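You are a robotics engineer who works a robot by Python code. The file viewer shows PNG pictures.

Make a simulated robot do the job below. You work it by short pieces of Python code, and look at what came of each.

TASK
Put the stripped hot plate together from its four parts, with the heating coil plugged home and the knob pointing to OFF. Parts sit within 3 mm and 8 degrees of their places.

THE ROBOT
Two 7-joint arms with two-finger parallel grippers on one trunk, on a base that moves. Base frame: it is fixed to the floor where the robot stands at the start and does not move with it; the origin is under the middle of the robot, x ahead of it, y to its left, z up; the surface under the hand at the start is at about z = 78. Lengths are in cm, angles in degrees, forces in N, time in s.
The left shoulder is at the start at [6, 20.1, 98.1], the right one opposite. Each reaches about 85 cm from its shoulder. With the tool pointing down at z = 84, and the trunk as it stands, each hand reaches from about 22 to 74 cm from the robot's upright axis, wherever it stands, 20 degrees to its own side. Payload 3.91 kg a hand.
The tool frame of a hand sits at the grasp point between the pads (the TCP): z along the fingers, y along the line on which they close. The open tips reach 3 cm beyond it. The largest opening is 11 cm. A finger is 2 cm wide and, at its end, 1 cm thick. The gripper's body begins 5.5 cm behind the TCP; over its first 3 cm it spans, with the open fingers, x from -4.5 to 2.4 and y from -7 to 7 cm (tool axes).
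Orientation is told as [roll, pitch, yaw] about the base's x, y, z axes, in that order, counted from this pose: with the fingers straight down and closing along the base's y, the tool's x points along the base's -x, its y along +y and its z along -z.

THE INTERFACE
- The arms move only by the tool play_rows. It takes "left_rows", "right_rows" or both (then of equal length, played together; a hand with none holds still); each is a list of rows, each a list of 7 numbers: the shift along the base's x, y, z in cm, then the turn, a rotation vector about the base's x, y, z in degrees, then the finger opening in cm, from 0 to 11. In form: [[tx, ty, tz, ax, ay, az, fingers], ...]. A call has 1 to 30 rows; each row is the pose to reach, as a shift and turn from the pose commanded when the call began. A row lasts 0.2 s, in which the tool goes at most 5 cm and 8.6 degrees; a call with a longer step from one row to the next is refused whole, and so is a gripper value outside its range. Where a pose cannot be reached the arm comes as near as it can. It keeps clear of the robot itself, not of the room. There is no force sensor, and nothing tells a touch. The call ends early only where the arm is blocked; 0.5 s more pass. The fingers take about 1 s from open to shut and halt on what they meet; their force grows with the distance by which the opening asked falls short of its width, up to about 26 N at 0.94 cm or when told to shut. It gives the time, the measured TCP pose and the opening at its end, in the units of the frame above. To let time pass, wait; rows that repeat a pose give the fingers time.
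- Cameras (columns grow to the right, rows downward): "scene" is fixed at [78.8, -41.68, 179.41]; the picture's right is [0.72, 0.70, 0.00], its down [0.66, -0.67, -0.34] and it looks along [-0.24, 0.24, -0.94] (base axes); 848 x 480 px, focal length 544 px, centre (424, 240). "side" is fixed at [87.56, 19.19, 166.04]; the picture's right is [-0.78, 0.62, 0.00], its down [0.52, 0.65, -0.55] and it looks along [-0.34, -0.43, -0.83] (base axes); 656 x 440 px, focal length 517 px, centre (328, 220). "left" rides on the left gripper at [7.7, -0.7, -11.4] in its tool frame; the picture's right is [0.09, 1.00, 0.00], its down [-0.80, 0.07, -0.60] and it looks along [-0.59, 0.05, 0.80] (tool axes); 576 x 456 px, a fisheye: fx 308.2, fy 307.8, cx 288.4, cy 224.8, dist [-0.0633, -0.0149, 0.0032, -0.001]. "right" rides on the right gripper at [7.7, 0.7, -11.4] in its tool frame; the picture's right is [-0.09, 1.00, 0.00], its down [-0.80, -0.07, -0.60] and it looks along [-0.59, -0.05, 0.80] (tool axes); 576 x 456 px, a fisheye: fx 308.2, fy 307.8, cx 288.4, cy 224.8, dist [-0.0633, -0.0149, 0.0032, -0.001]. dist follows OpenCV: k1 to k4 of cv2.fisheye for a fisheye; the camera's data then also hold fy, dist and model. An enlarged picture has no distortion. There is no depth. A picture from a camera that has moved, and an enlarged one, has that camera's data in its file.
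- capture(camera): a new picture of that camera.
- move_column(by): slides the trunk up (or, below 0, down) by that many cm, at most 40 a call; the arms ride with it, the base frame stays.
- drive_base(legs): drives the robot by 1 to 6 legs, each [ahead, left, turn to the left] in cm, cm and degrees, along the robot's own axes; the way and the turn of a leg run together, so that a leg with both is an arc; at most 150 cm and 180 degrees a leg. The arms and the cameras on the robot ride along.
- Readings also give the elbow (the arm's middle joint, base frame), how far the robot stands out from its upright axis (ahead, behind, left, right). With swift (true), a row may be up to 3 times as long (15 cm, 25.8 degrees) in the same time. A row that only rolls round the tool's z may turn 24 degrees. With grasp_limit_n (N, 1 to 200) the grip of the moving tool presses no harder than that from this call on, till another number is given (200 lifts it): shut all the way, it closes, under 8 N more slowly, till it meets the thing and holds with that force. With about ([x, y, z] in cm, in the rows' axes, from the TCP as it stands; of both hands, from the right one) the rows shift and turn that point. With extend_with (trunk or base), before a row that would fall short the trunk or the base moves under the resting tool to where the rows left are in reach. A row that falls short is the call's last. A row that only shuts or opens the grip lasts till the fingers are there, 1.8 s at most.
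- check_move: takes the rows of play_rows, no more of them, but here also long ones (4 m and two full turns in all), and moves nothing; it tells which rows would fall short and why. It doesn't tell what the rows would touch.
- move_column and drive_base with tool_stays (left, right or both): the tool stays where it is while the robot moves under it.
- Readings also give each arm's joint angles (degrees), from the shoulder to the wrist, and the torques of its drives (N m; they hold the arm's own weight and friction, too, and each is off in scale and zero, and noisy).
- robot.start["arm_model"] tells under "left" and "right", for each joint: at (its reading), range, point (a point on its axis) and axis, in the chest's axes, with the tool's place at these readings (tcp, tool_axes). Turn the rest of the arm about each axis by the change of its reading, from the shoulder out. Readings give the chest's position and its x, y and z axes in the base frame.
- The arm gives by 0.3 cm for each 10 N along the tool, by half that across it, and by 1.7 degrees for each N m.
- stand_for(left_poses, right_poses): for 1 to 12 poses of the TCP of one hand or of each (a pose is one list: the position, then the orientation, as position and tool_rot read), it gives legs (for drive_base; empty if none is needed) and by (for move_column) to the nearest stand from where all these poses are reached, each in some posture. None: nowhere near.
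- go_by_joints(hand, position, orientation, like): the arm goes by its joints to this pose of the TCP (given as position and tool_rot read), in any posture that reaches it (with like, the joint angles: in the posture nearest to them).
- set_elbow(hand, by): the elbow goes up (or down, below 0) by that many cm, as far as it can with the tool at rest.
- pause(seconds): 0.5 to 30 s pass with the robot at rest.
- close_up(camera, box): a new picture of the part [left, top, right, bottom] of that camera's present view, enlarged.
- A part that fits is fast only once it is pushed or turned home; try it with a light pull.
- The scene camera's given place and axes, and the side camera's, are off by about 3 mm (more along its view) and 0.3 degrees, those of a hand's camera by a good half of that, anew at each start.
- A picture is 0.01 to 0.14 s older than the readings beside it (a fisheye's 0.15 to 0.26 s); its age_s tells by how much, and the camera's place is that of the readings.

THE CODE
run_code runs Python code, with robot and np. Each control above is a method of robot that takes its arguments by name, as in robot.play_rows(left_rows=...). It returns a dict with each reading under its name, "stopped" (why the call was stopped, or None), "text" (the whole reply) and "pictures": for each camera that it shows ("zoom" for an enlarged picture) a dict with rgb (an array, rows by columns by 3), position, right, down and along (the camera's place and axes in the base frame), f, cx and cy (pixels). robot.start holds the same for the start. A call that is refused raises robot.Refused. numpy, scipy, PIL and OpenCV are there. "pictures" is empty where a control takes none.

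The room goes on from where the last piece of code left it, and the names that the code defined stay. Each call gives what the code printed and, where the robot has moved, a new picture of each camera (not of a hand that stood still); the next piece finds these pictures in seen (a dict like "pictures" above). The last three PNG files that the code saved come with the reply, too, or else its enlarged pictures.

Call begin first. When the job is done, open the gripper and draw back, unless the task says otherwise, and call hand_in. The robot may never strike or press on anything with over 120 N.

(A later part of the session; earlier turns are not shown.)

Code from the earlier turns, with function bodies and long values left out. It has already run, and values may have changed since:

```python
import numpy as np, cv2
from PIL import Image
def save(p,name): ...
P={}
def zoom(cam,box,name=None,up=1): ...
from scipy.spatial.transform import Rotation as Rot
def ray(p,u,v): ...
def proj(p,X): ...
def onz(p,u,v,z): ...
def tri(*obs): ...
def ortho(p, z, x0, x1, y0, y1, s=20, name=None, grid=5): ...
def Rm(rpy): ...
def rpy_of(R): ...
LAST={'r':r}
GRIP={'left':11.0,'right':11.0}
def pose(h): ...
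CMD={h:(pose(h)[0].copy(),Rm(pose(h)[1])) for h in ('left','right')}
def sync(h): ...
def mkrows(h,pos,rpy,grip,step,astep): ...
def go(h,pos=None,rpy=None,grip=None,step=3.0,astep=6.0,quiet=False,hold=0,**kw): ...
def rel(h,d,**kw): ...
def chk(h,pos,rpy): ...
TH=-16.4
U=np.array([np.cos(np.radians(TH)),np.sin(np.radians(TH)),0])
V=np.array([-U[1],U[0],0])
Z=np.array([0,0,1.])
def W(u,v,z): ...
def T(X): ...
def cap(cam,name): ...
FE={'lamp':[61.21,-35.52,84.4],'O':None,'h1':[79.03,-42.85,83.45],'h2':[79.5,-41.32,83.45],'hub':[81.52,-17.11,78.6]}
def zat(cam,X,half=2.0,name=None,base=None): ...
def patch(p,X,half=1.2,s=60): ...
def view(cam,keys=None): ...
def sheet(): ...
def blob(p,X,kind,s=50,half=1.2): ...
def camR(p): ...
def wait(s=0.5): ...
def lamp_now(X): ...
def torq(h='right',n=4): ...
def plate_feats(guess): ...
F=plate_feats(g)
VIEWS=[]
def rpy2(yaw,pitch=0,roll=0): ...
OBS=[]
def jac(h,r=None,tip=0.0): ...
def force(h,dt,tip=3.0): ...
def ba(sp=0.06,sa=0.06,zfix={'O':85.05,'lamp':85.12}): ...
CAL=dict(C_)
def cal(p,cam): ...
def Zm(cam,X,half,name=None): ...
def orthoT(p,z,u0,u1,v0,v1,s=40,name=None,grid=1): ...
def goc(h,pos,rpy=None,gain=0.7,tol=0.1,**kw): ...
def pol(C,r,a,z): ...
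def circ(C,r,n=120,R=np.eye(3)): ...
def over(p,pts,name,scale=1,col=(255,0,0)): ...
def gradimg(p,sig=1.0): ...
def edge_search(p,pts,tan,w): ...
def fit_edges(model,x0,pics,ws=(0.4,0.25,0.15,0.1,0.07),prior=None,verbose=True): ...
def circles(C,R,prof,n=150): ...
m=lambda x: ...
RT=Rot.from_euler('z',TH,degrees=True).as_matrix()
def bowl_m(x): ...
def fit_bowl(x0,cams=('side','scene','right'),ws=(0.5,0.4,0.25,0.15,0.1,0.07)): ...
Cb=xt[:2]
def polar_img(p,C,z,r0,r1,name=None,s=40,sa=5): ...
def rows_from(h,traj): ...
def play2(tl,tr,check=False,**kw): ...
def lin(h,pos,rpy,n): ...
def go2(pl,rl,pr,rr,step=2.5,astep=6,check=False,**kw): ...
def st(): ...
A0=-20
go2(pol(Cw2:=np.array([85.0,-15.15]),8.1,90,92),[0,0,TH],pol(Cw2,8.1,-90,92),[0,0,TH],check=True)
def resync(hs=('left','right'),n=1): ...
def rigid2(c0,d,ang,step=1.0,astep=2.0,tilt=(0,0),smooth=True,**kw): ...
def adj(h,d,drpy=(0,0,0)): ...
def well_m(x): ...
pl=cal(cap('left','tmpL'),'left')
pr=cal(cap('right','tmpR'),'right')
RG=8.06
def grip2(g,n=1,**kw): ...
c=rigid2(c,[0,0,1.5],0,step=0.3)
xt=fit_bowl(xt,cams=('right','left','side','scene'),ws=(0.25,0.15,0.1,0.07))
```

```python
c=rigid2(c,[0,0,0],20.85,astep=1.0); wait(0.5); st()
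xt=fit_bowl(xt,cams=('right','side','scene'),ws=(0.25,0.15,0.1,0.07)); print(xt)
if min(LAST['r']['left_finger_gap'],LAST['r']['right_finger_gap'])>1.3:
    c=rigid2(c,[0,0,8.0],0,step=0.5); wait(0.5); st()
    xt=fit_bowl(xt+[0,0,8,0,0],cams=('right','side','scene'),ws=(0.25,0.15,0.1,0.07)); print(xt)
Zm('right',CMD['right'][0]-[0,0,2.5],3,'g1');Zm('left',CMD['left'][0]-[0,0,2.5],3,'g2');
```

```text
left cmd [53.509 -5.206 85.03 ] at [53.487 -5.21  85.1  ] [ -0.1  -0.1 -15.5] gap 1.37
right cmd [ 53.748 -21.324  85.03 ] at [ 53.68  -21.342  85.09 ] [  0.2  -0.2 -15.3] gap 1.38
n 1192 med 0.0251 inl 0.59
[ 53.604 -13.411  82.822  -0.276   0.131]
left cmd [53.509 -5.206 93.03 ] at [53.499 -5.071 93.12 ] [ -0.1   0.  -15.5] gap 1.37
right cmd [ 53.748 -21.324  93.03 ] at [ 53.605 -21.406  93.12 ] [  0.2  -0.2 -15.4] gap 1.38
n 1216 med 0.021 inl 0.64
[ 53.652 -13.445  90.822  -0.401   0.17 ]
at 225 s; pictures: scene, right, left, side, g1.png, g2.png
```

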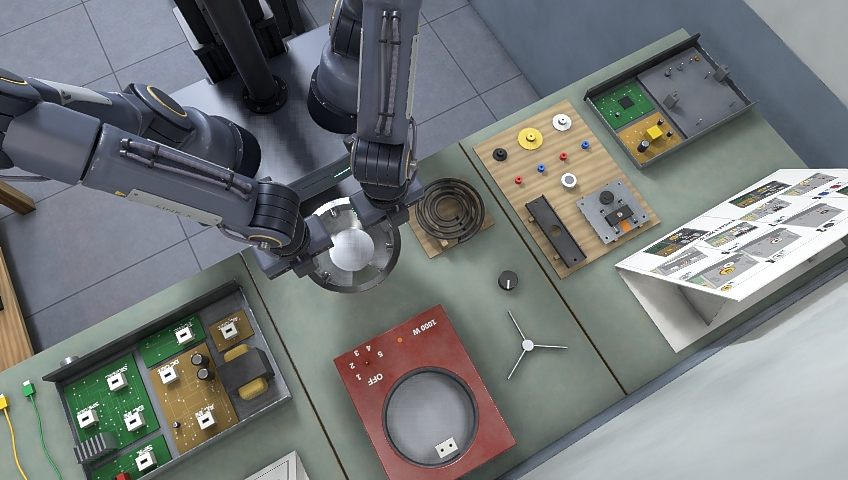

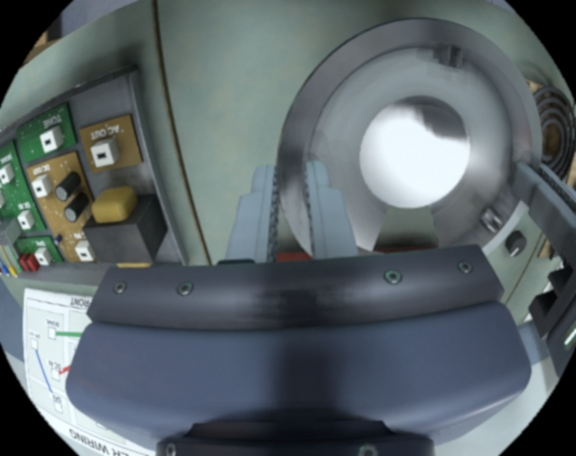

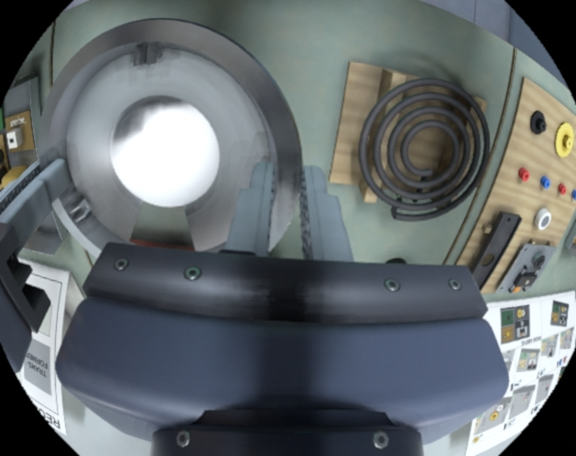

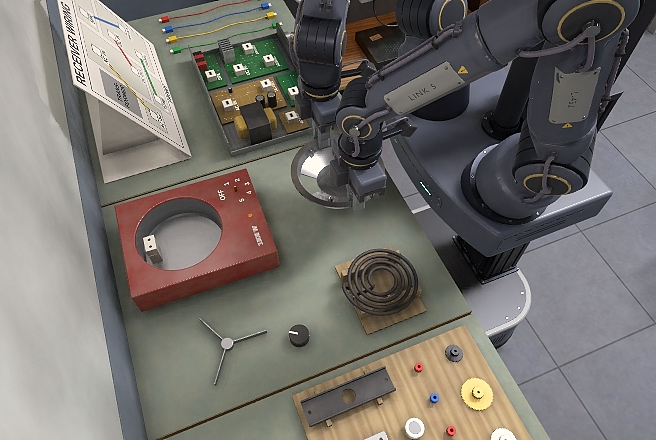

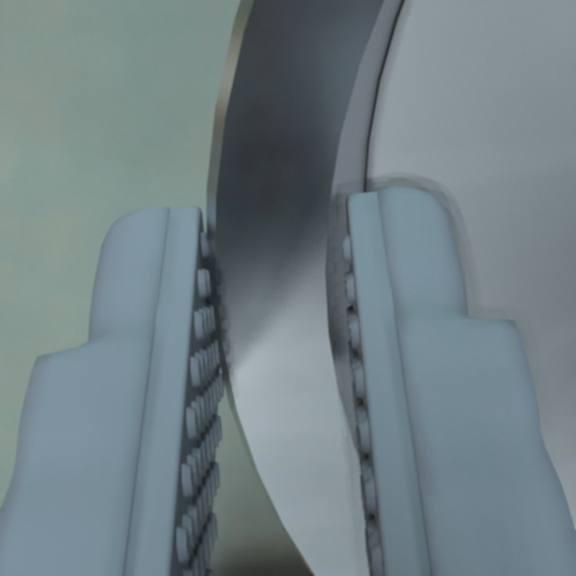

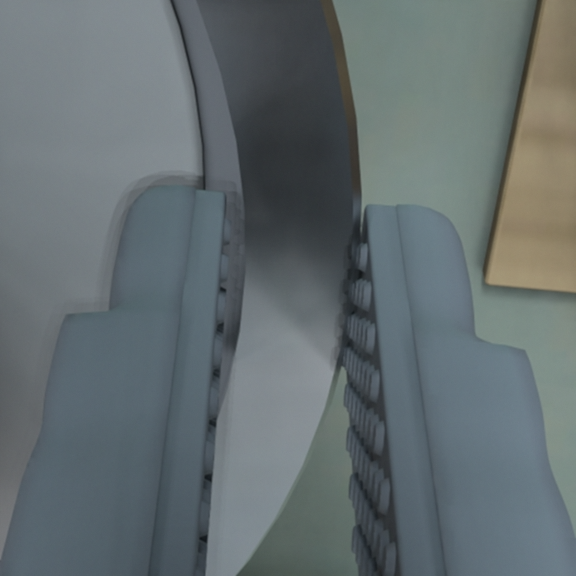

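```python
d=W(*(Cw2-xt[:2]),0)
c=rigid2(c,d/2,0,step=0.7); st()
c=rigid2(c,d/2,0,step=0.7); wait(1); st()
xt=fit_bowl([85,-15.15,90.8,0,0],cams=('right','side','scene'),ws=(0.25,0.15,0.1,0.07)); print(xt)
zs=Zm('scene',W(88,-15.2,87),7,'v1')
orthoT(zs,88.5,80,95,-23,-7,s=50,name='v2');
```

```text
left cmd [69.183 -6.058 93.03 ] at [69.108 -5.971 93.15 ] [  0.   -0.1 -15.4] gap 1.36
right cmd [ 69.423 -22.176  93.03 ] at [ 69.3   -22.385  93.01 ] [  0.1  -0.2 -15.3] gap 1.38
left cmd [84.858 -6.91  93.03 ] at [84.82  -6.903 93.   ] [ -0.1  -0.1 -15.4] gap 1.36
right cmd [ 85.097 -23.029  93.03 ] at [ 85.062 -23.062  92.97 ] [  0.2  -0.2 -15.4] gap 1.37
n 1167 med 0.0186 inl 0.68
[ 85.001 -15.098  90.767  -0.184   0.032]
at 236 s; pictures: scene, right, left, side, v1.png, v2.png
```

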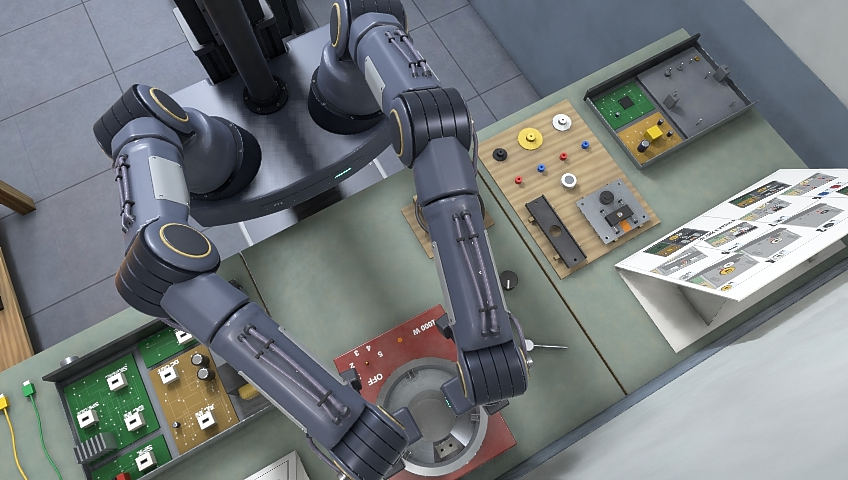

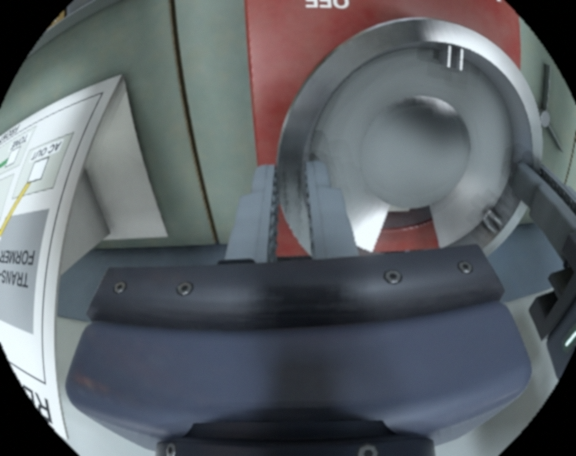

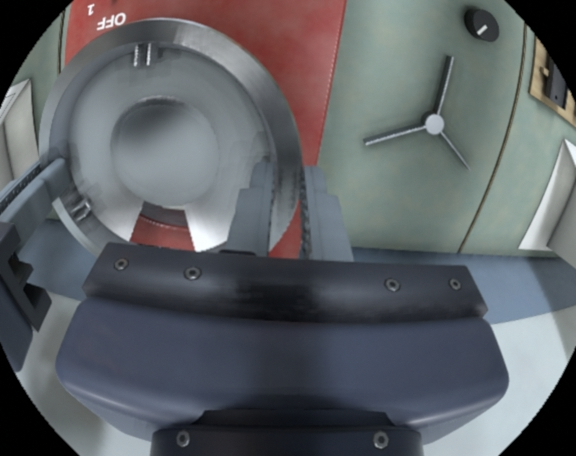

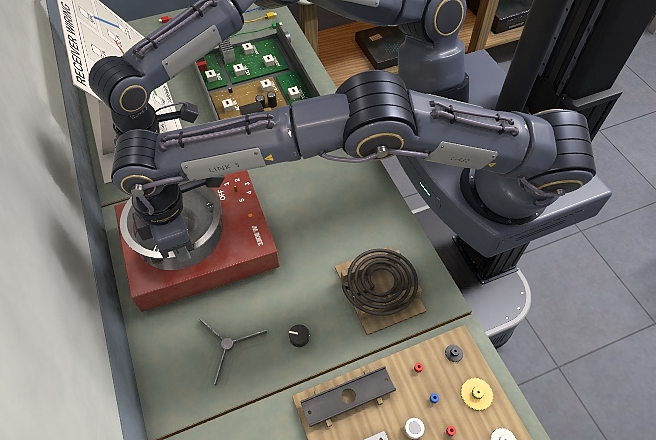

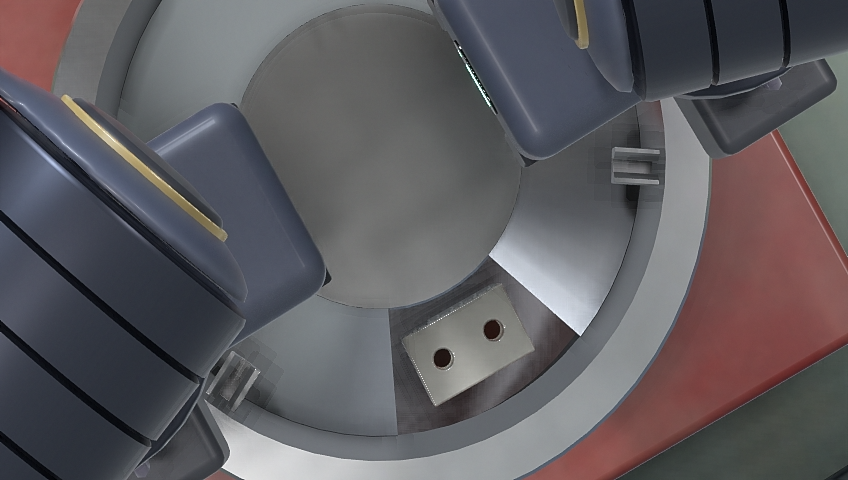

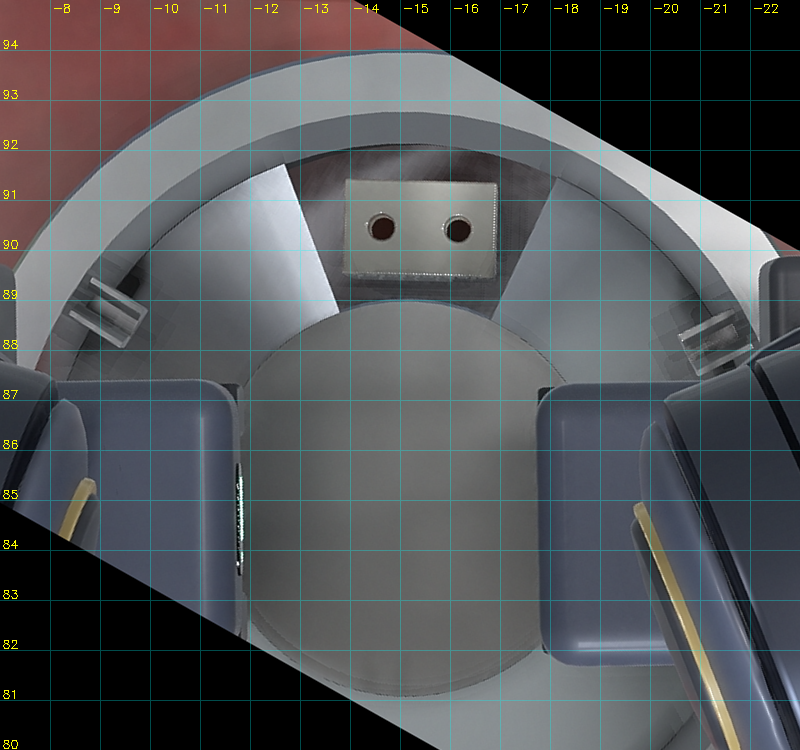

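```python
c=W(*xt[:3])
c=rigid2(c,W(0,-0.05,0),1.1)
c=rigid2(c,[0,0,-2.5],0,step=0.5); wait(0.5)
def torq2(n=2):
    o={'left':[],'right':[]}
    for i in range(n):
        wait(0.5)
        for h in o: o[h].append(LAST['r'][h+'_joint torques'])
    return {h:np.mean(o[h],0) for h in o}
t0=torq2()
xt=fit_bowl(list(T(c))+[0,0],cams=('right','side','scene'),ws=(0.25,0.15,0.1,0.07)); print(xt)
for dz in [0.5,0.5,0.4,0.4,0.3,0.2]:
    c=rigid2(c,[0,0,-dz],0,step=0.3); t1=torq2()
    f={h:T(force(h,t1[h]-t0[h])) for h in t1}
    print(pose('left')[0][2],pose('right')[0][2],f)
    if max(abs(f['left'][2]),abs(f['right'][2]))>3: break
xt=fit_bowl(list(T(c))+[0,0],cams=('right','side','scene'),ws=(0.25,0.15,0.1,0.07)); print(xt); st()
zs=Zm('scene',W(88,-15.2,85),7,'v1')
Zm('side',W(85,-10,85),7,'v2');
```

```text
n 1195 med 0.0234 inl 0.55
[ 85.033 -15.127  88.218  -0.723   0.012]
90.07 90.01 {'left': array([ 0.397, -0.337, -0.336]), 'right': array([-0.473,  0.463,  0.294])}
89.47 89.5 {'left': array([ 0.661, -0.703, -0.185]), 'right': array([-0.857,  0.817, -0.02 ])}
89.05 89.01 {'left': array([ 0.41 ,  0.019, -0.451]), 'right': array([-0.472,  0.021,  0.244])}
88.75 88.6 {'left': array([-0.01 , -0.222, -0.194]), 'right': array([ 0.141,  0.164, -0.082])}
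88.43 88.4 {'left': array([ 0.081, -0.153, -0.586]), 'right': array([-0.013,  0.246,  0.372])}
88.13 88.28 {'left': array([-0.048,  0.076, -1.028]), 'right': array([0.194, 0.167, 0.701])}
n 1106 med 0.019 inl 0.67
[ 85.012 -15.117  85.946  -0.282  -0.047]
left cmd [84.7   -6.965 88.23 ] at [84.76  -6.806 88.13 ] [  0.    0.  -14.5] gap 1.36
right cmd [ 85.249 -23.075  88.23 ] at [ 85.286 -23.184  88.28 ] [  0.3  -0.4 -14.4] gap 1.37
at 250 s; pictures: scene, right, left, side, v1.png, v2.png
```

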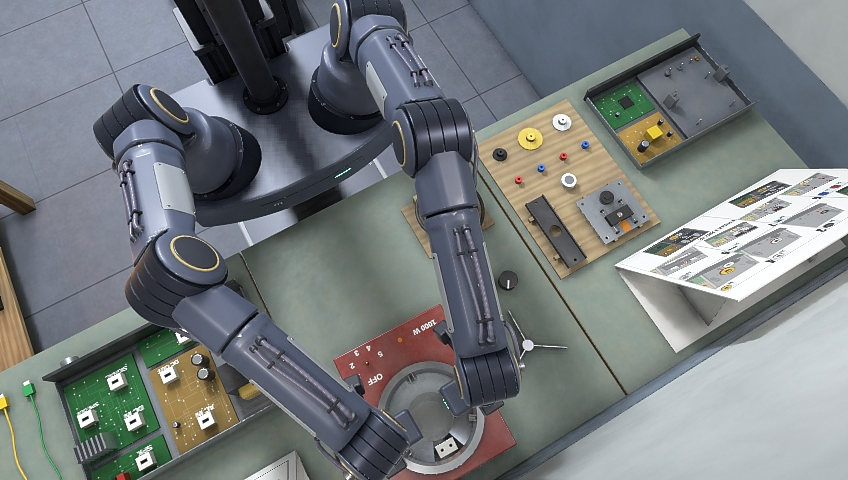

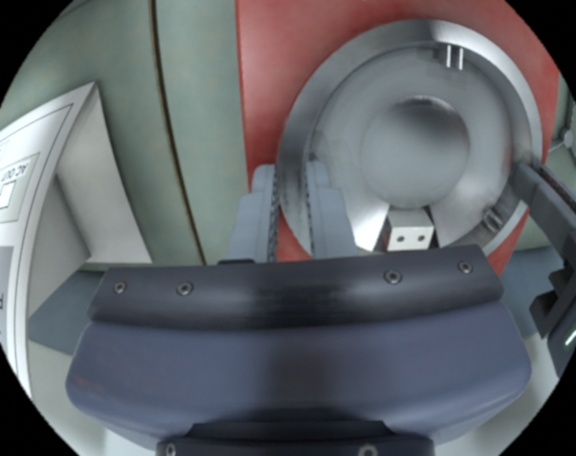

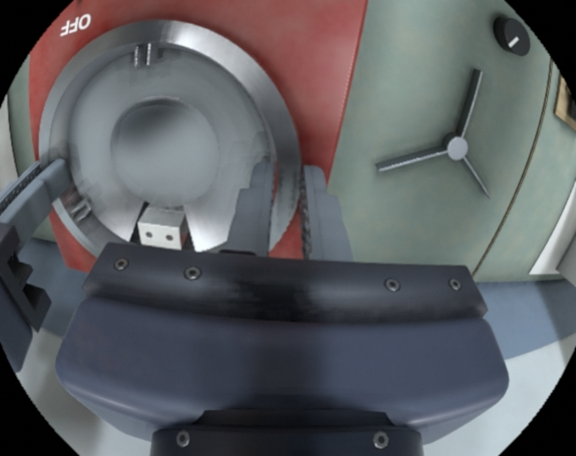

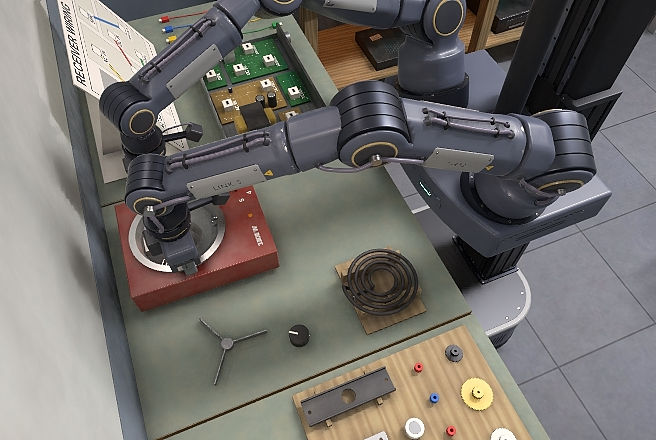

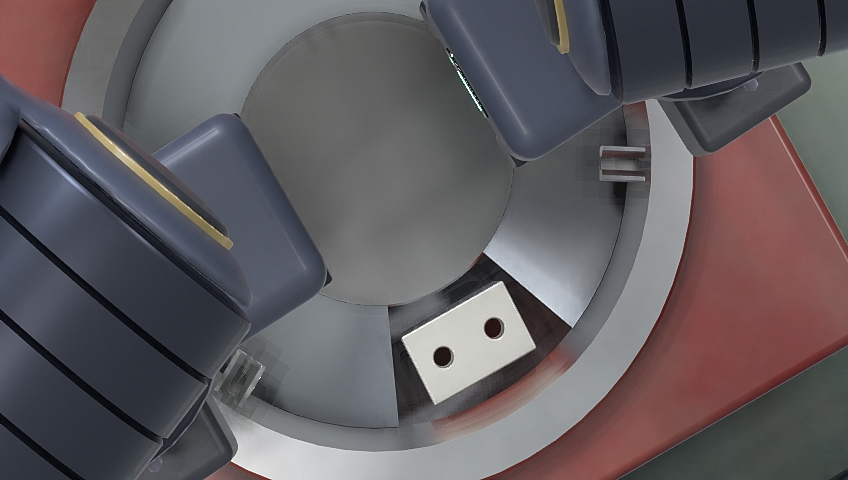

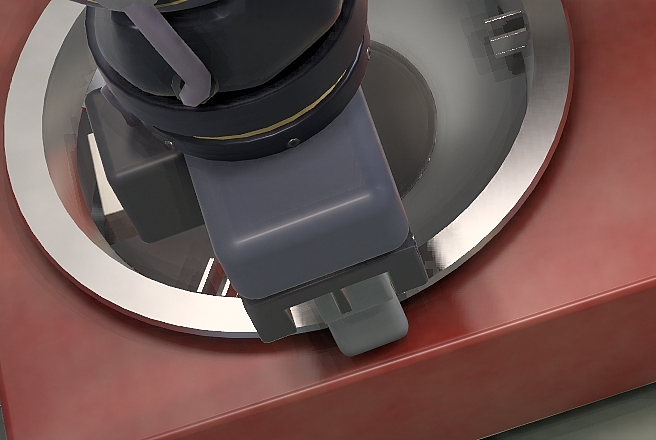

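```python
c=rigid2(c,[0,0,-0.1],0)
grip2(0,n=3,grasp_limit_n=1); wait(0.5); st()
grip2(1.7,n=2); grip2(2.3,n=2,grasp_limit_n=200); wait(0.5); st()
c=rigid2(c,[0,0,4],0,step=0.8)
go2(W(76,8,102),[0,0,TH],W(70,-26,102),[0,0,TH]); wait(1)
xt=fit_bowl([85,-15.15,85.35,0,0],cams=('side','scene'),ws=(0.25,0.15,0.1,0.07)); print(xt)
zs=Zm('scene',W(85,-15.2,85),9)
Image.fromarray(polar_img(zs,xt[:2],85.0,5.5,8.5)).save('pol.png')
print({k:T(v) if v is not None else None for k,v in plate_feats({k:F[k] for k in F}).items()},{k:T(F[k]) for k in F})
```

```text
left cmd [84.7   -6.965 88.13 ] at [84.771 -7.021 88.31 ] [  0.   -0.3 -14.4] gap 1.45
right cmd [ 85.249 -23.075  88.13 ] at [ 85.242 -23.248  88.16 ] [  0.    0.  -14.2] gap 1.45
left cmd [84.7   -6.965 88.13 ] at [84.835 -7.096 88.26 ] [  0.    0.2 -14.4] gap 2.26
right cmd [ 85.249 -23.075  88.13 ] at [ 85.392 -23.048  87.99 ] [  0.1   0.2 -14.3] gap 2.3
left cmd [ 76.   8. 102.] at [ 75.983   8.071 102.21 ] [ -0.1  -0.2 -16.5] gap 2.26
right cmd [ 70. -26. 102.] at [ 69.865 -25.971 102.08 ] [  0.3  -0.3 -16.2] gap 2.3
n 1034 med 0.0109 inl 0.83
[ 84.983 -15.126  85.293   0.039  -0.143]
{'lamp': None, 'O': None, 'h1': array([ 90.739, -16.265,  83.462]), 'h2': array([ 90.782, -14.658,  83.475])} {'lamp': array([ 71.62 , -13.744,  84.435]), 'O': array([ 75.378, -19.753,  84.337]), 'h1': array([ 90.738, -16.272,  83.459]), 'h2': array([ 90.779, -14.663,  83.472])}
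at 260 s; pictures: scene, right, left, side, fit.png, pol.png
```

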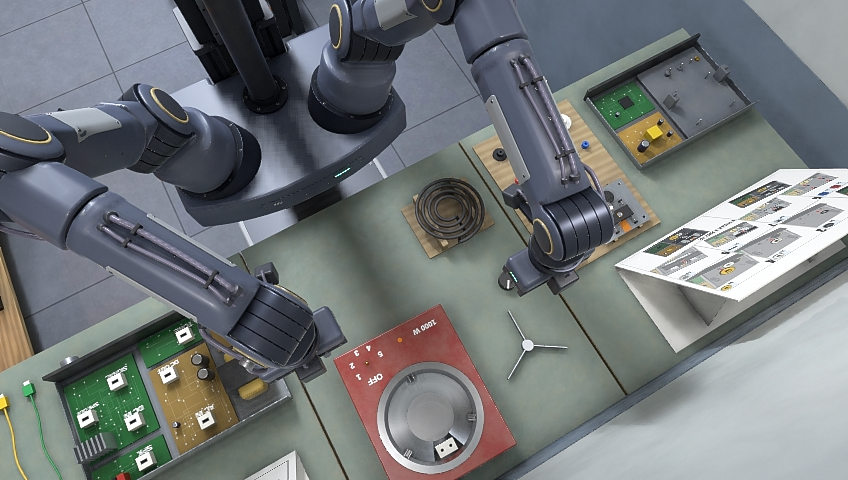

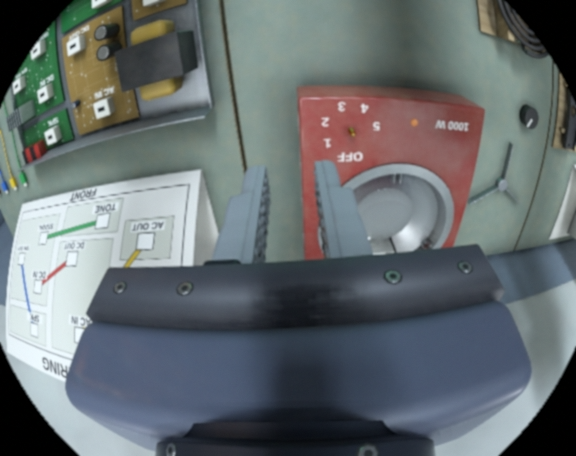

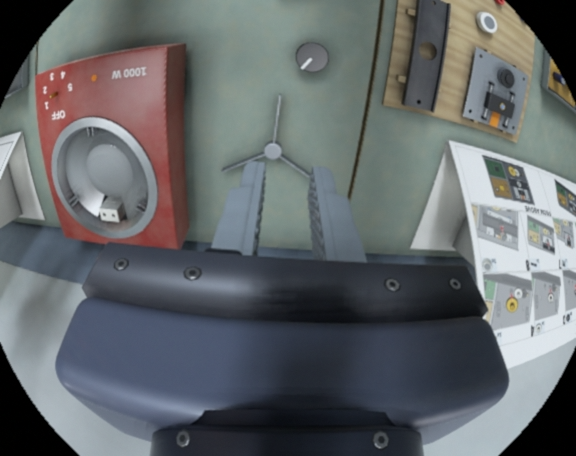

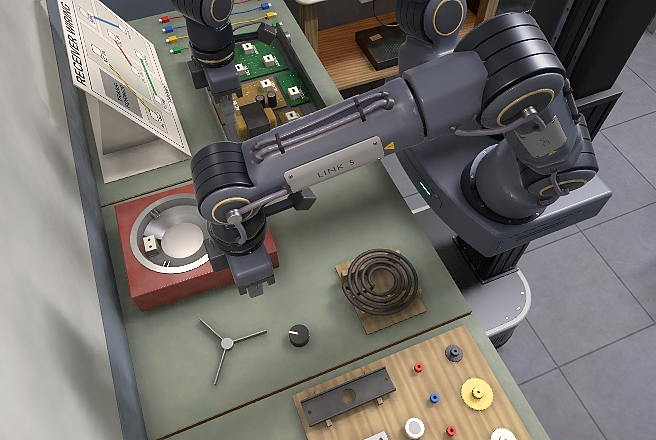

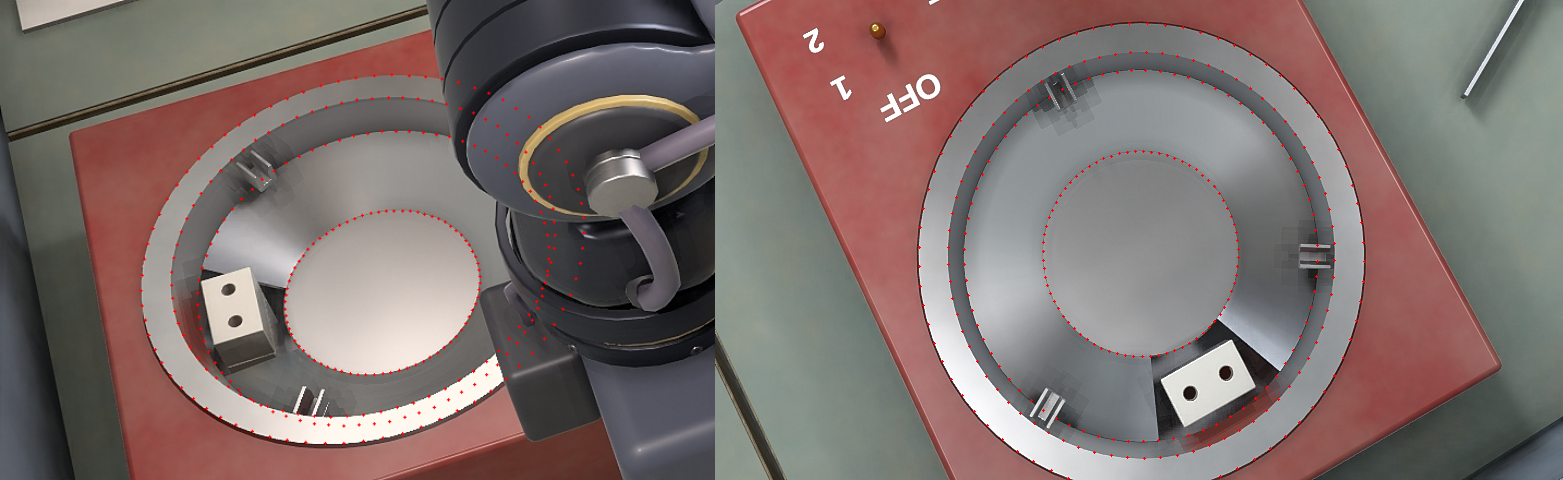

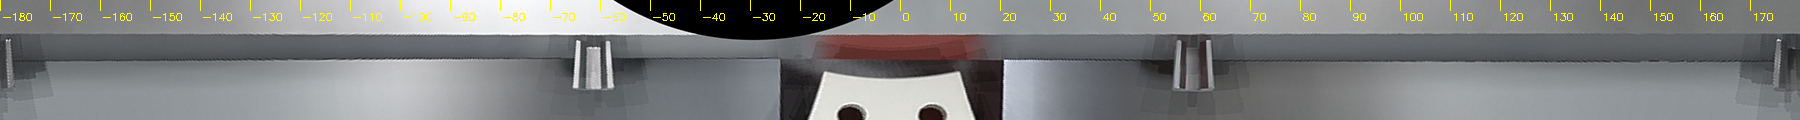

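```python
BOWL=xt.copy(); AB=-1.3
go('right',W(60,-36,104),[0,0,TH])
n0=len(VIEWS)
for u,v,z,yaw,pitch in [(81,-15,96,0,0),(80,-12,96,-40,0),(80,-17,96,30,0),(79,-10,97,-75,0),(78,-15,99,0,-20)]:
    go('left',W(u,v,z),rpy2(yaw,pitch),grip=8,quiet=True); wait(1.0); view('left',['lamp','O','h1','h2'])
for i,v in enumerate(VIEWS):
    if i<n0: continue
    for k in ['lamp','O','h1','h2']:
        if v['z'].get(k) is None: continue
        b_=blob(v['z'][k],FE[k],k)
        if b_ is not None: OBS.append((i,k,b_))
print(len(OBS))
X_,C_,N_=ba()
for k in X_: print(k,T(X_[k]),T(FE[k]))
print(C_); print(N_[n0:])
go('left',W(84,6.7,92),[0,0,TH]); wait(1)
CAL['left']=C_['left']
Zm('left',W(83,6.7,79),8,'sL')
go('left',W(60,20,104),[0,0,TH]); wait(1)
Zm('scene',W(83,6.7,79),8,'sS');Zm('side',W(83,6.7,79),8,'sD')
Image.fromarray(np.hstack([orthoT(P[k],79.05,75,91,-1.3,14.7,s=38) for k in('sL','sS','sD')])).save('so.png')
```

```text
right cmd [ 47.395 -51.476 104.   ] [  0.    0.  -16.4] | at [ 47.15 -51.46 104.01] [  0.3  -0.4 -16.3] gap 2.3 t 261.2
50
cost 39.84240047773899 rms 0.002337448879683951
O [ 75.284 -19.502  85.067] [ 75.292 -19.542  85.065]
h1 [ 90.55  -16.039  84.235] [ 90.567 -16.073  84.238]
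h2 [ 90.593 -14.447  84.235] [ 90.606 -14.481  84.237]
lamp [ 71.545 -13.533  85.119] [ 71.551 -13.571  85.119]
{'left': array([-0.004,  0.069, -0.088,  0.061,  0.085, -0.055]), 'right': array([-0.132,  0.01 ,  0.166, -0.012, -0.088, -0.082]), 'scene': array([ 0.021, -0.082,  0.001,  0.159,  0.03 , -0.002]), 'side': array([ 0.054, -0.024, -0.248,  0.083, -0.027,  0.149])}
[[ 0.092 -0.094  0.049 -0.04  -0.037 -0.008]
 [ 0.027 -0.011  0.05  -0.013 -0.026  0.015]
 [-0.115 -0.02  -0.048 -0.012  0.05   0.007]
 [ 0.018 -0.017 -0.043  0.005 -0.012 -0.006]
 [-0.026  0.03  -0.012  0.011  0.021  0.007]]
left cmd [ 82.474 -17.289  92.   ] [  0.    0.  -16.4] | at [ 82.37 -17.38  91.93] [ -0.3  -0.1 -16.6] gap 7.96 t 282.2
left cmd [ 63.206   2.246 104.   ] [  0.    0.  -16.4] | at [ 62.97   2.31 103.96] [  0.    0.  -16.5] gap 7.96 t 285.6
at 287 s; pictures: scene, right, left, side, sS.png, sD.png, so.png
```

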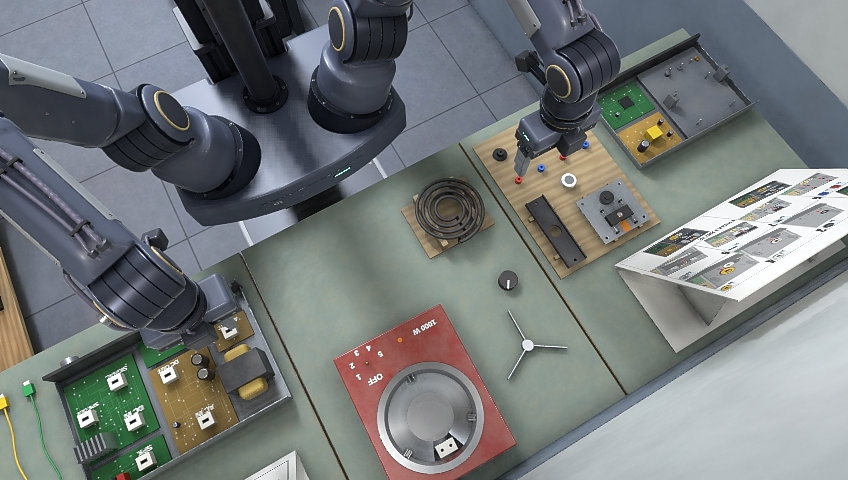

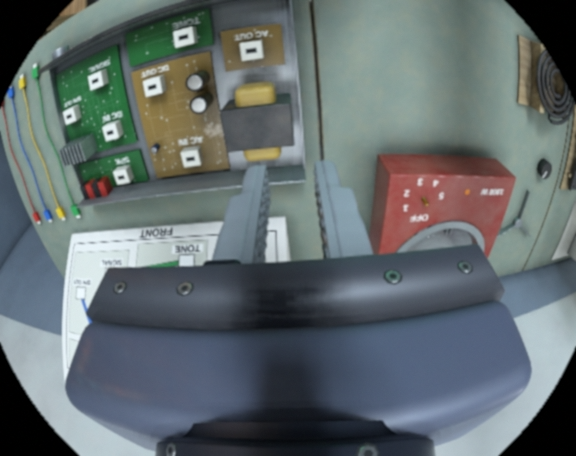

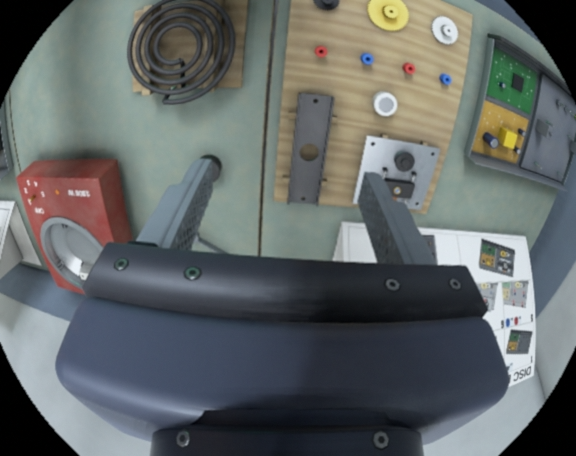

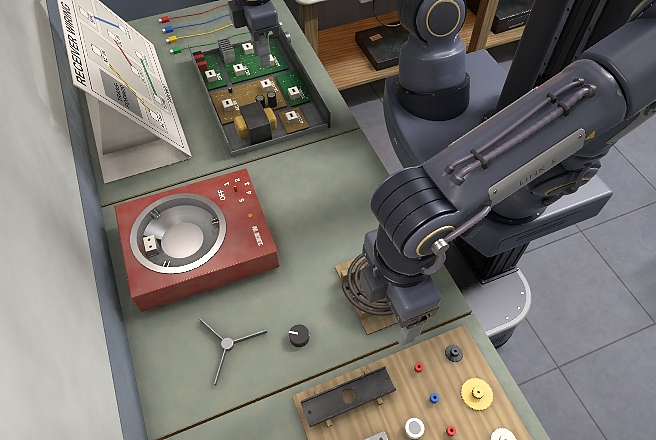

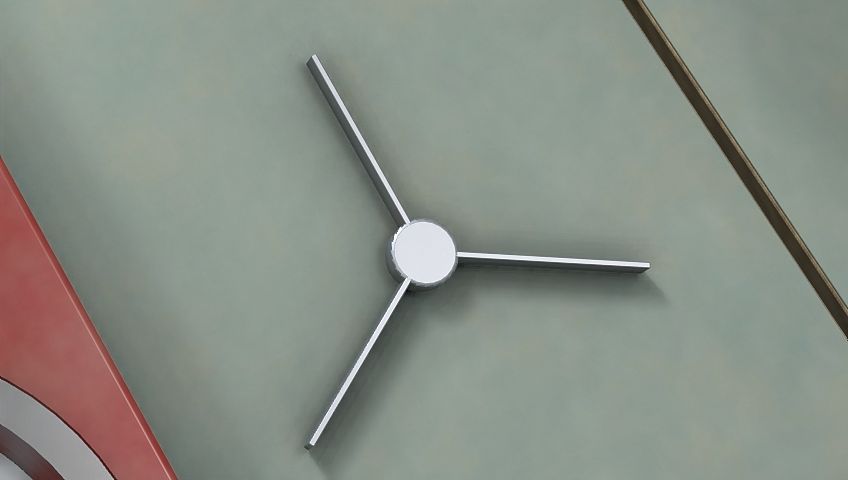

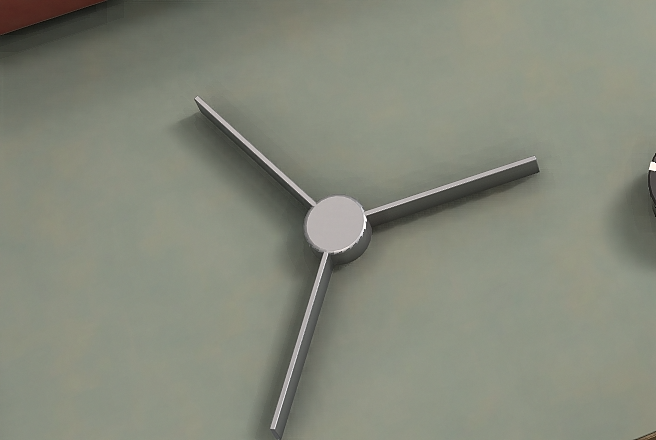

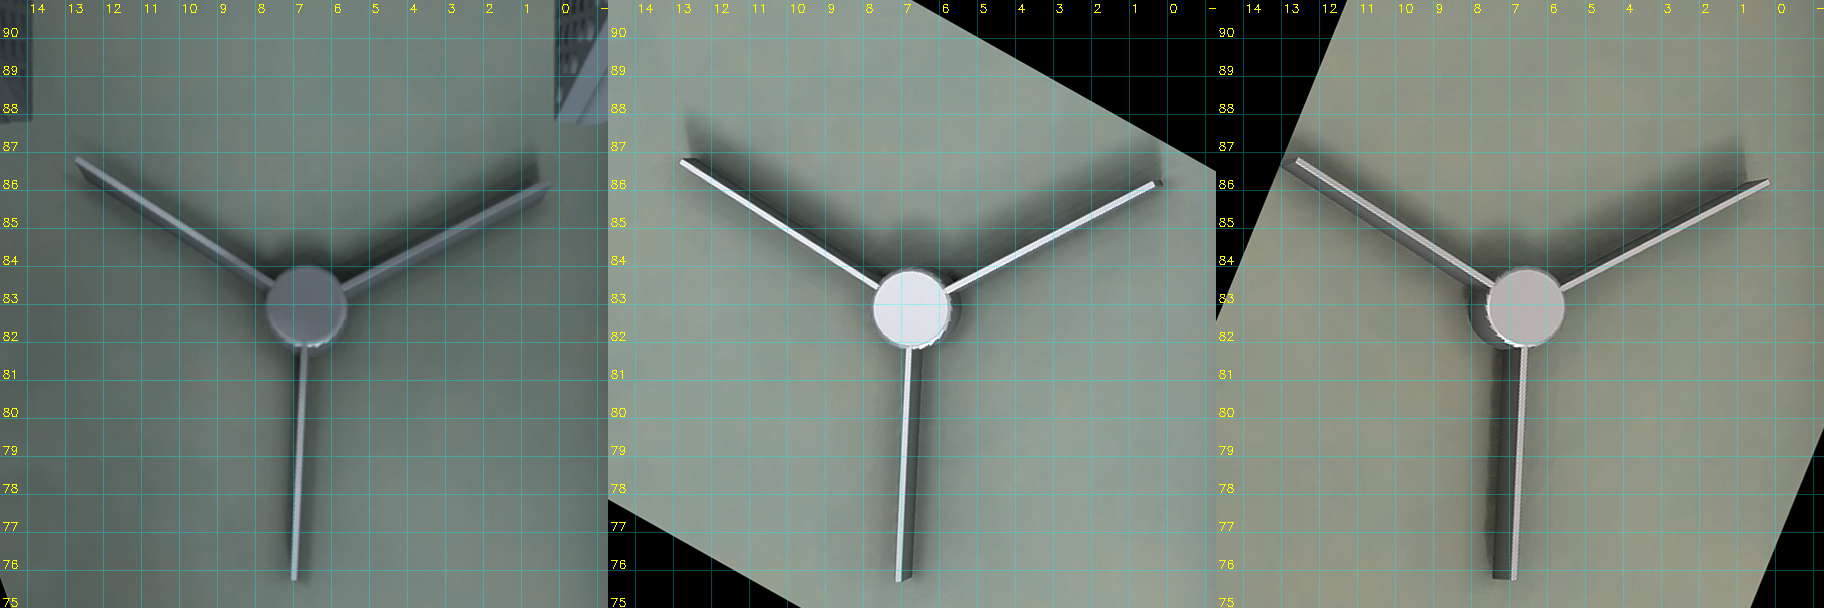

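```python
for k in X_: FE[k]=list(X_[k])
CAL.update(C_)
Cs=np.array([82.92,6.68]); AS=-2.5
go('left',pol(Cs,2.4,180+AS,90),[0,0,TH+AS],grip=2.0)
go('left',pol(Cs,2.4,180+AS,83),step=1.5); wait(0.5)
t0=torq('left',2)
goc('left',pol(Cs,2.4,180+AS,81.3),step=0.5)
print(T(force('left',torq('left',2)-t0)))
Zm('left',pol(Cs,2.4,180+AS,79),4,'g1');Zm('side',pol(Cs,2.4,180+AS,79),4,'g2');
```

```text
left cmd [ 79.162 -16.226  90.   ] [  0.    0.  -18.9] | at [ 79.1  -16.32  90.16] [ -0.2   0.  -18.9] gap 1.96 t 289.1
left cmd [ 79.162 -16.226  83.   ] [  0.    0.  -18.9] | at [ 79.28 -16.09  83.09] [ -0.2   0.  -18.9] gap 1.96 t 290.4
left want [80.522  6.785 81.3  ] at [80.535  6.701 81.23 ] [ -0.2  -0.1 -18.9] gap 1.96
[ 0.001 -0.01  -0.081]
at 295 s; pictures: scene, left, side, g1.png, g2.png
```

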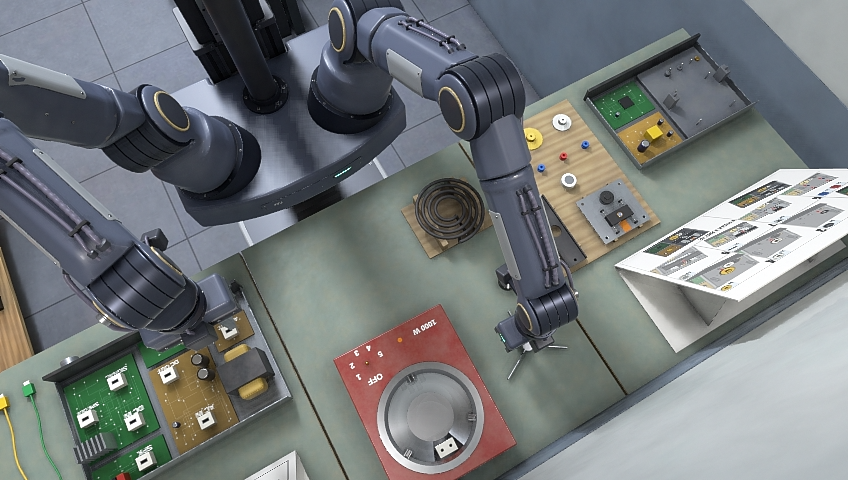

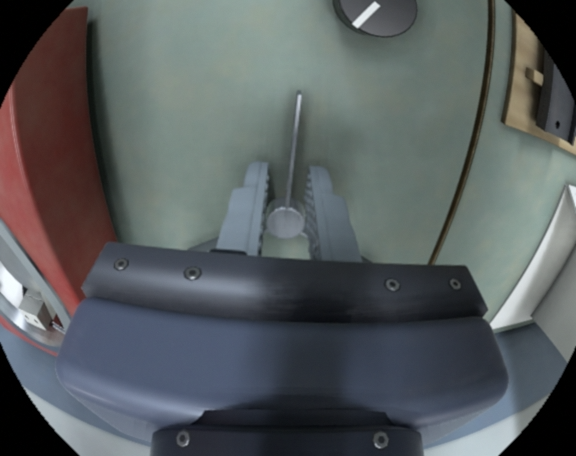

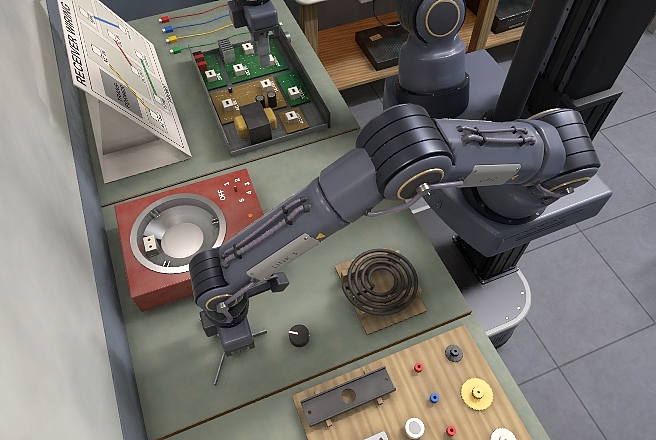

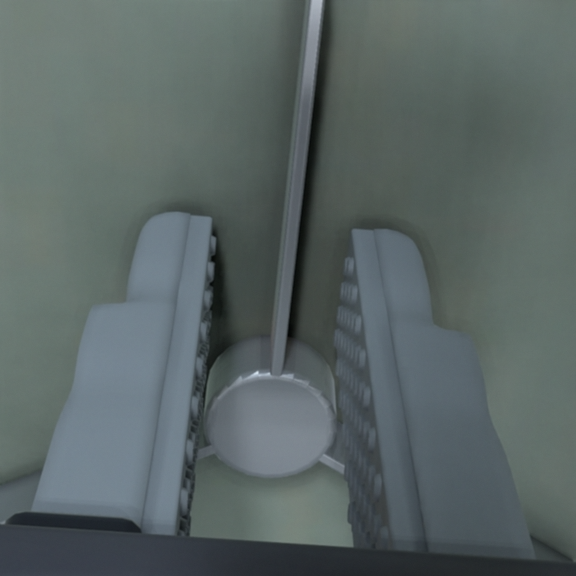

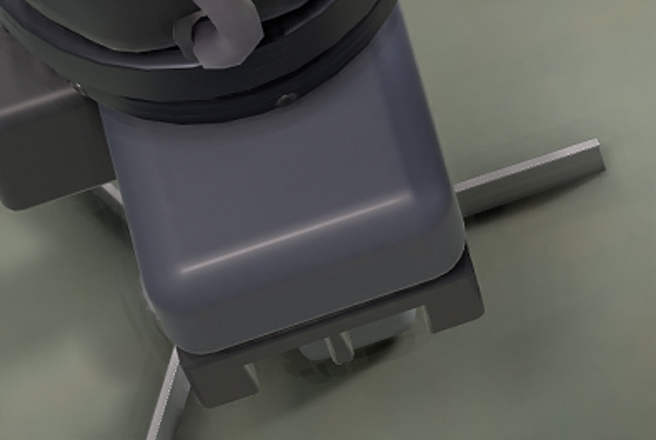

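```python
go('left',grip=0.8); go('left',grip=0,hold=3,grasp_limit_n=200); wait(0.5)
GS=pose('left')
rel('left',[0,0,2.0],step=0.5); wait(1)
def sup_m(x,r0=1.6,r1=7.0):
    # x: u,v,z(top),tilt_u,tilt_v,angle ; top edges of the blades
    R=RT@Rot.from_rotvec([x[3],x[4],0],degrees=True).as_matrix()@Rot.from_euler('z',x[5],degrees=True).as_matrix()
    P_=[];T_=[]
    for a in np.radians([60,180,300]):
        e=np.array([np.cos(a),np.sin(a),0]); n_=np.array([-e[1],e[0],0])
        for s_ in(-0.08,0.08):
            for r_ in np.linspace(r0,r1,25): P_.append(e*r_+n_*s_); T_.append(e)
    return np.array(P_)@R.T+W(*x[:3]),np.array(T_)@R.T
def sup_tips(x):
    R=RT@Rot.from_rotvec([x[3],x[4],0],degrees=True).as_matrix()@Rot.from_euler('z',x[5],degrees=True).as_matrix()
    return np.array([[7.18*np.cos(a),7.18*np.sin(a),0] for a in np.radians([60,180,300])])@R.T+W(*x[:3])
xs=np.array([Cs[0],Cs[1]-0.07,79.17+2,0,0,AS])
ims=[]
for cam in('scene','side','left'):
    p=Zm(cam,W(*xs[:3]),8,'u_'+cam) if cam!='left' else Zm(cam,W(xs[0]-4,xs[1],xs[2]),4,'u_'+cam)
    im=over(p,np.vstack([sup_tips(xs),circ(W(*xs[:3]),1.0,30)]),'v_'+cam,scale=1)
print(pose('left'),LAST['r']['left_finger_gap'])
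```

```text
left cmd [ 79.177 -16.293  81.216] [  0.    0.  -18.9] | at [ 79.09 -16.35  81.26] [ -0.2   0.  -18.9] gap 0.72 t 296.0
left cmd [ 79.177 -16.293  81.216] [  0.    0.  -18.9] | at [ 79.1  -16.35  81.25] [ -0.2   0.  -18.9] gap 0.1 t 297.0
left cmd [ 79.177 -16.293  83.216] [  0.    0.  -18.9] | at [ 79.3  -16.25  83.38] [ -0.2   0.1 -18.9] gap 0.1 t 298.8
(array([ 79.29, -16.26,  83.38]), array([ -0.2,   0.1, -18.9])) 0.1
at 300 s; pictures: scene, left, side, v_side.png, u_left.png, v_left.png
```

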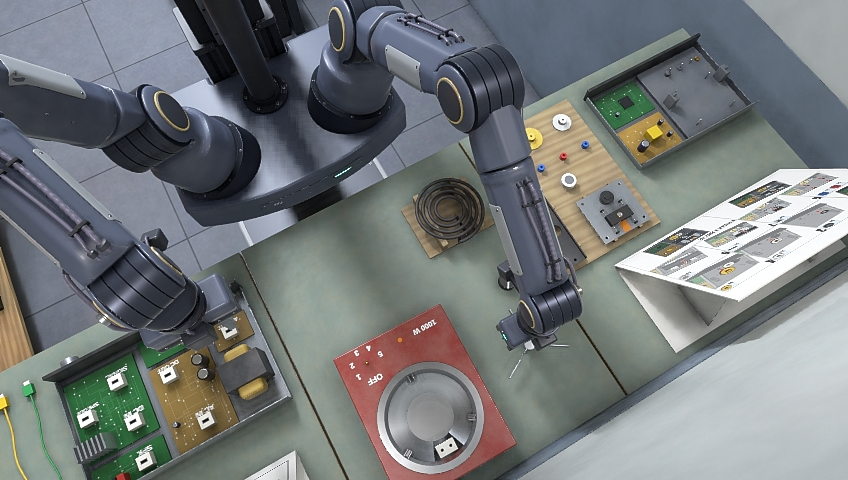

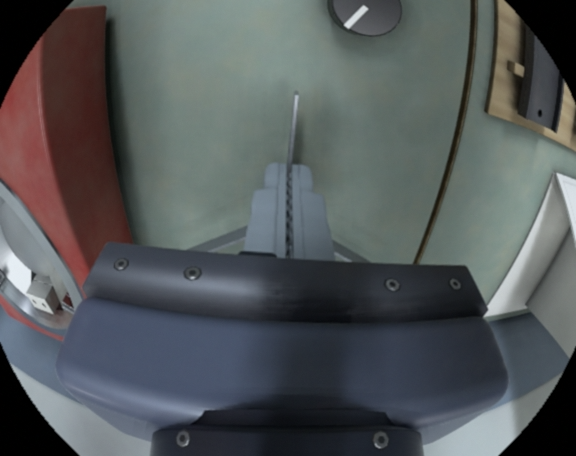

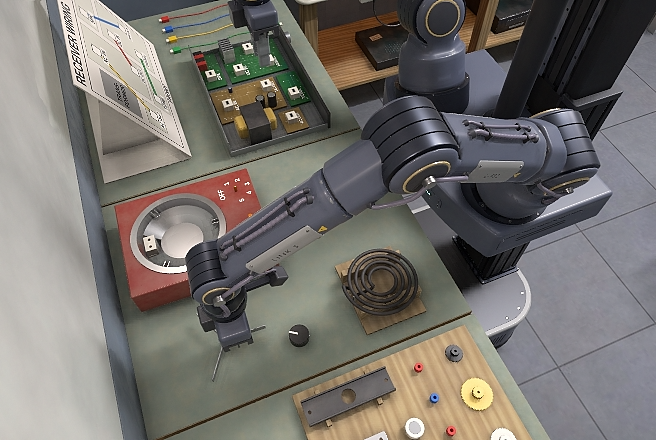

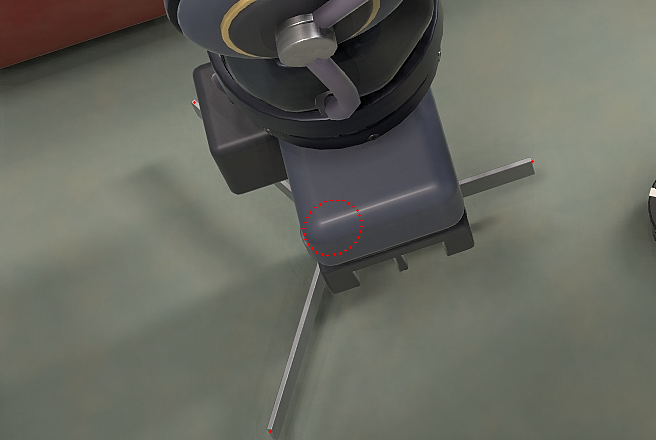

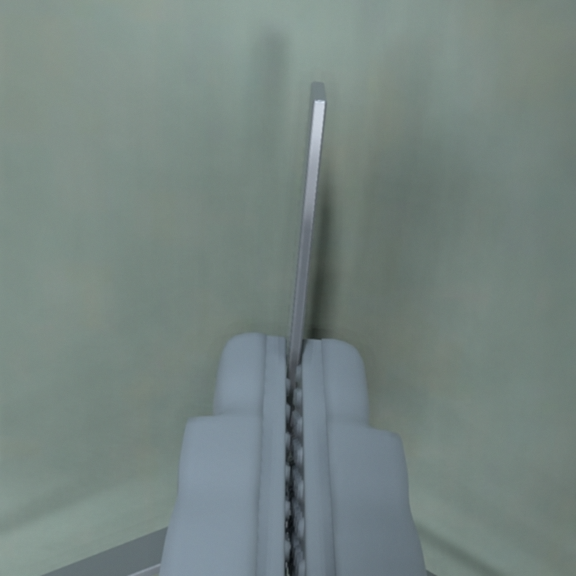

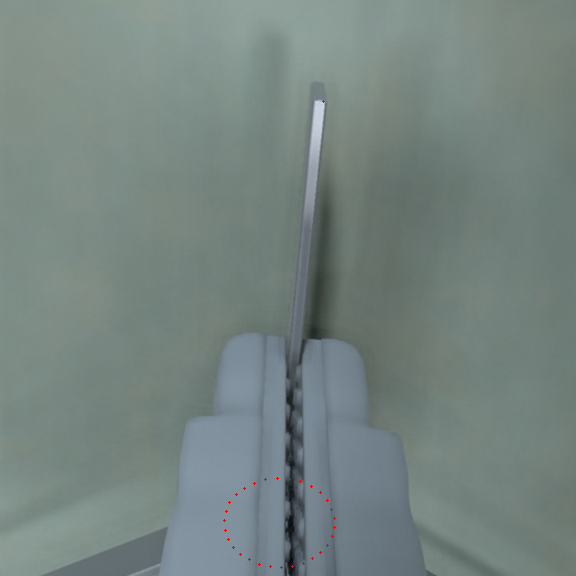

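```python
rel('left',[0,0,9.5],step=1.5)
go('left',pol(BOWL,2.4,180+AB,92),[0,0,TH+AB],step=1.5)
goc('left',pol(BOWL,2.4,180+AB,88.8),step=0.7)
def slot_views(name='sv',z=85.2):
    rows=[]
    for cam in('scene','side','left'):
        row=[]
        for a in(60,180,-60):
            X=pol(BOWL,6.8,a+AB,z)
            try:
                p=Zm(cam,X,1.8); Xt=T(X); row.append(orthoT(p,z,Xt[0]-1.5,Xt[0]+1.5,Xt[1]-1.5,Xt[1]+1.5,s=100,grid=0)[:300,:300])
            except Exception as e: row.append(np.zeros((300,300,3),np.uint8))
        rows.append(np.hstack(row))
    Image.fromarray(np.vstack(rows)).save(name+'.png')
slot_views()
```

```text
left cmd [ 79.177 -16.293  92.716] [  0.    0.  -18.9] | at [ 79.31 -16.27  92.89] [ -0.2   0.  -18.9] gap 0.1 t 301.5
left cmd [ 74.969 -37.775  92.   ] [  0.    0.  -17.7] | at [ 74.94 -38.01  92.17] [ -0.2  -0.1 -17.8] gap 0.1 t 305.1
left want [ 82.584 -15.071  88.8  ] at [ 82.556 -15.147  88.75 ] [ -0.2  -0.1 -17.8] gap 0.1
at 308 s; pictures: scene, left, side, sv.png
```

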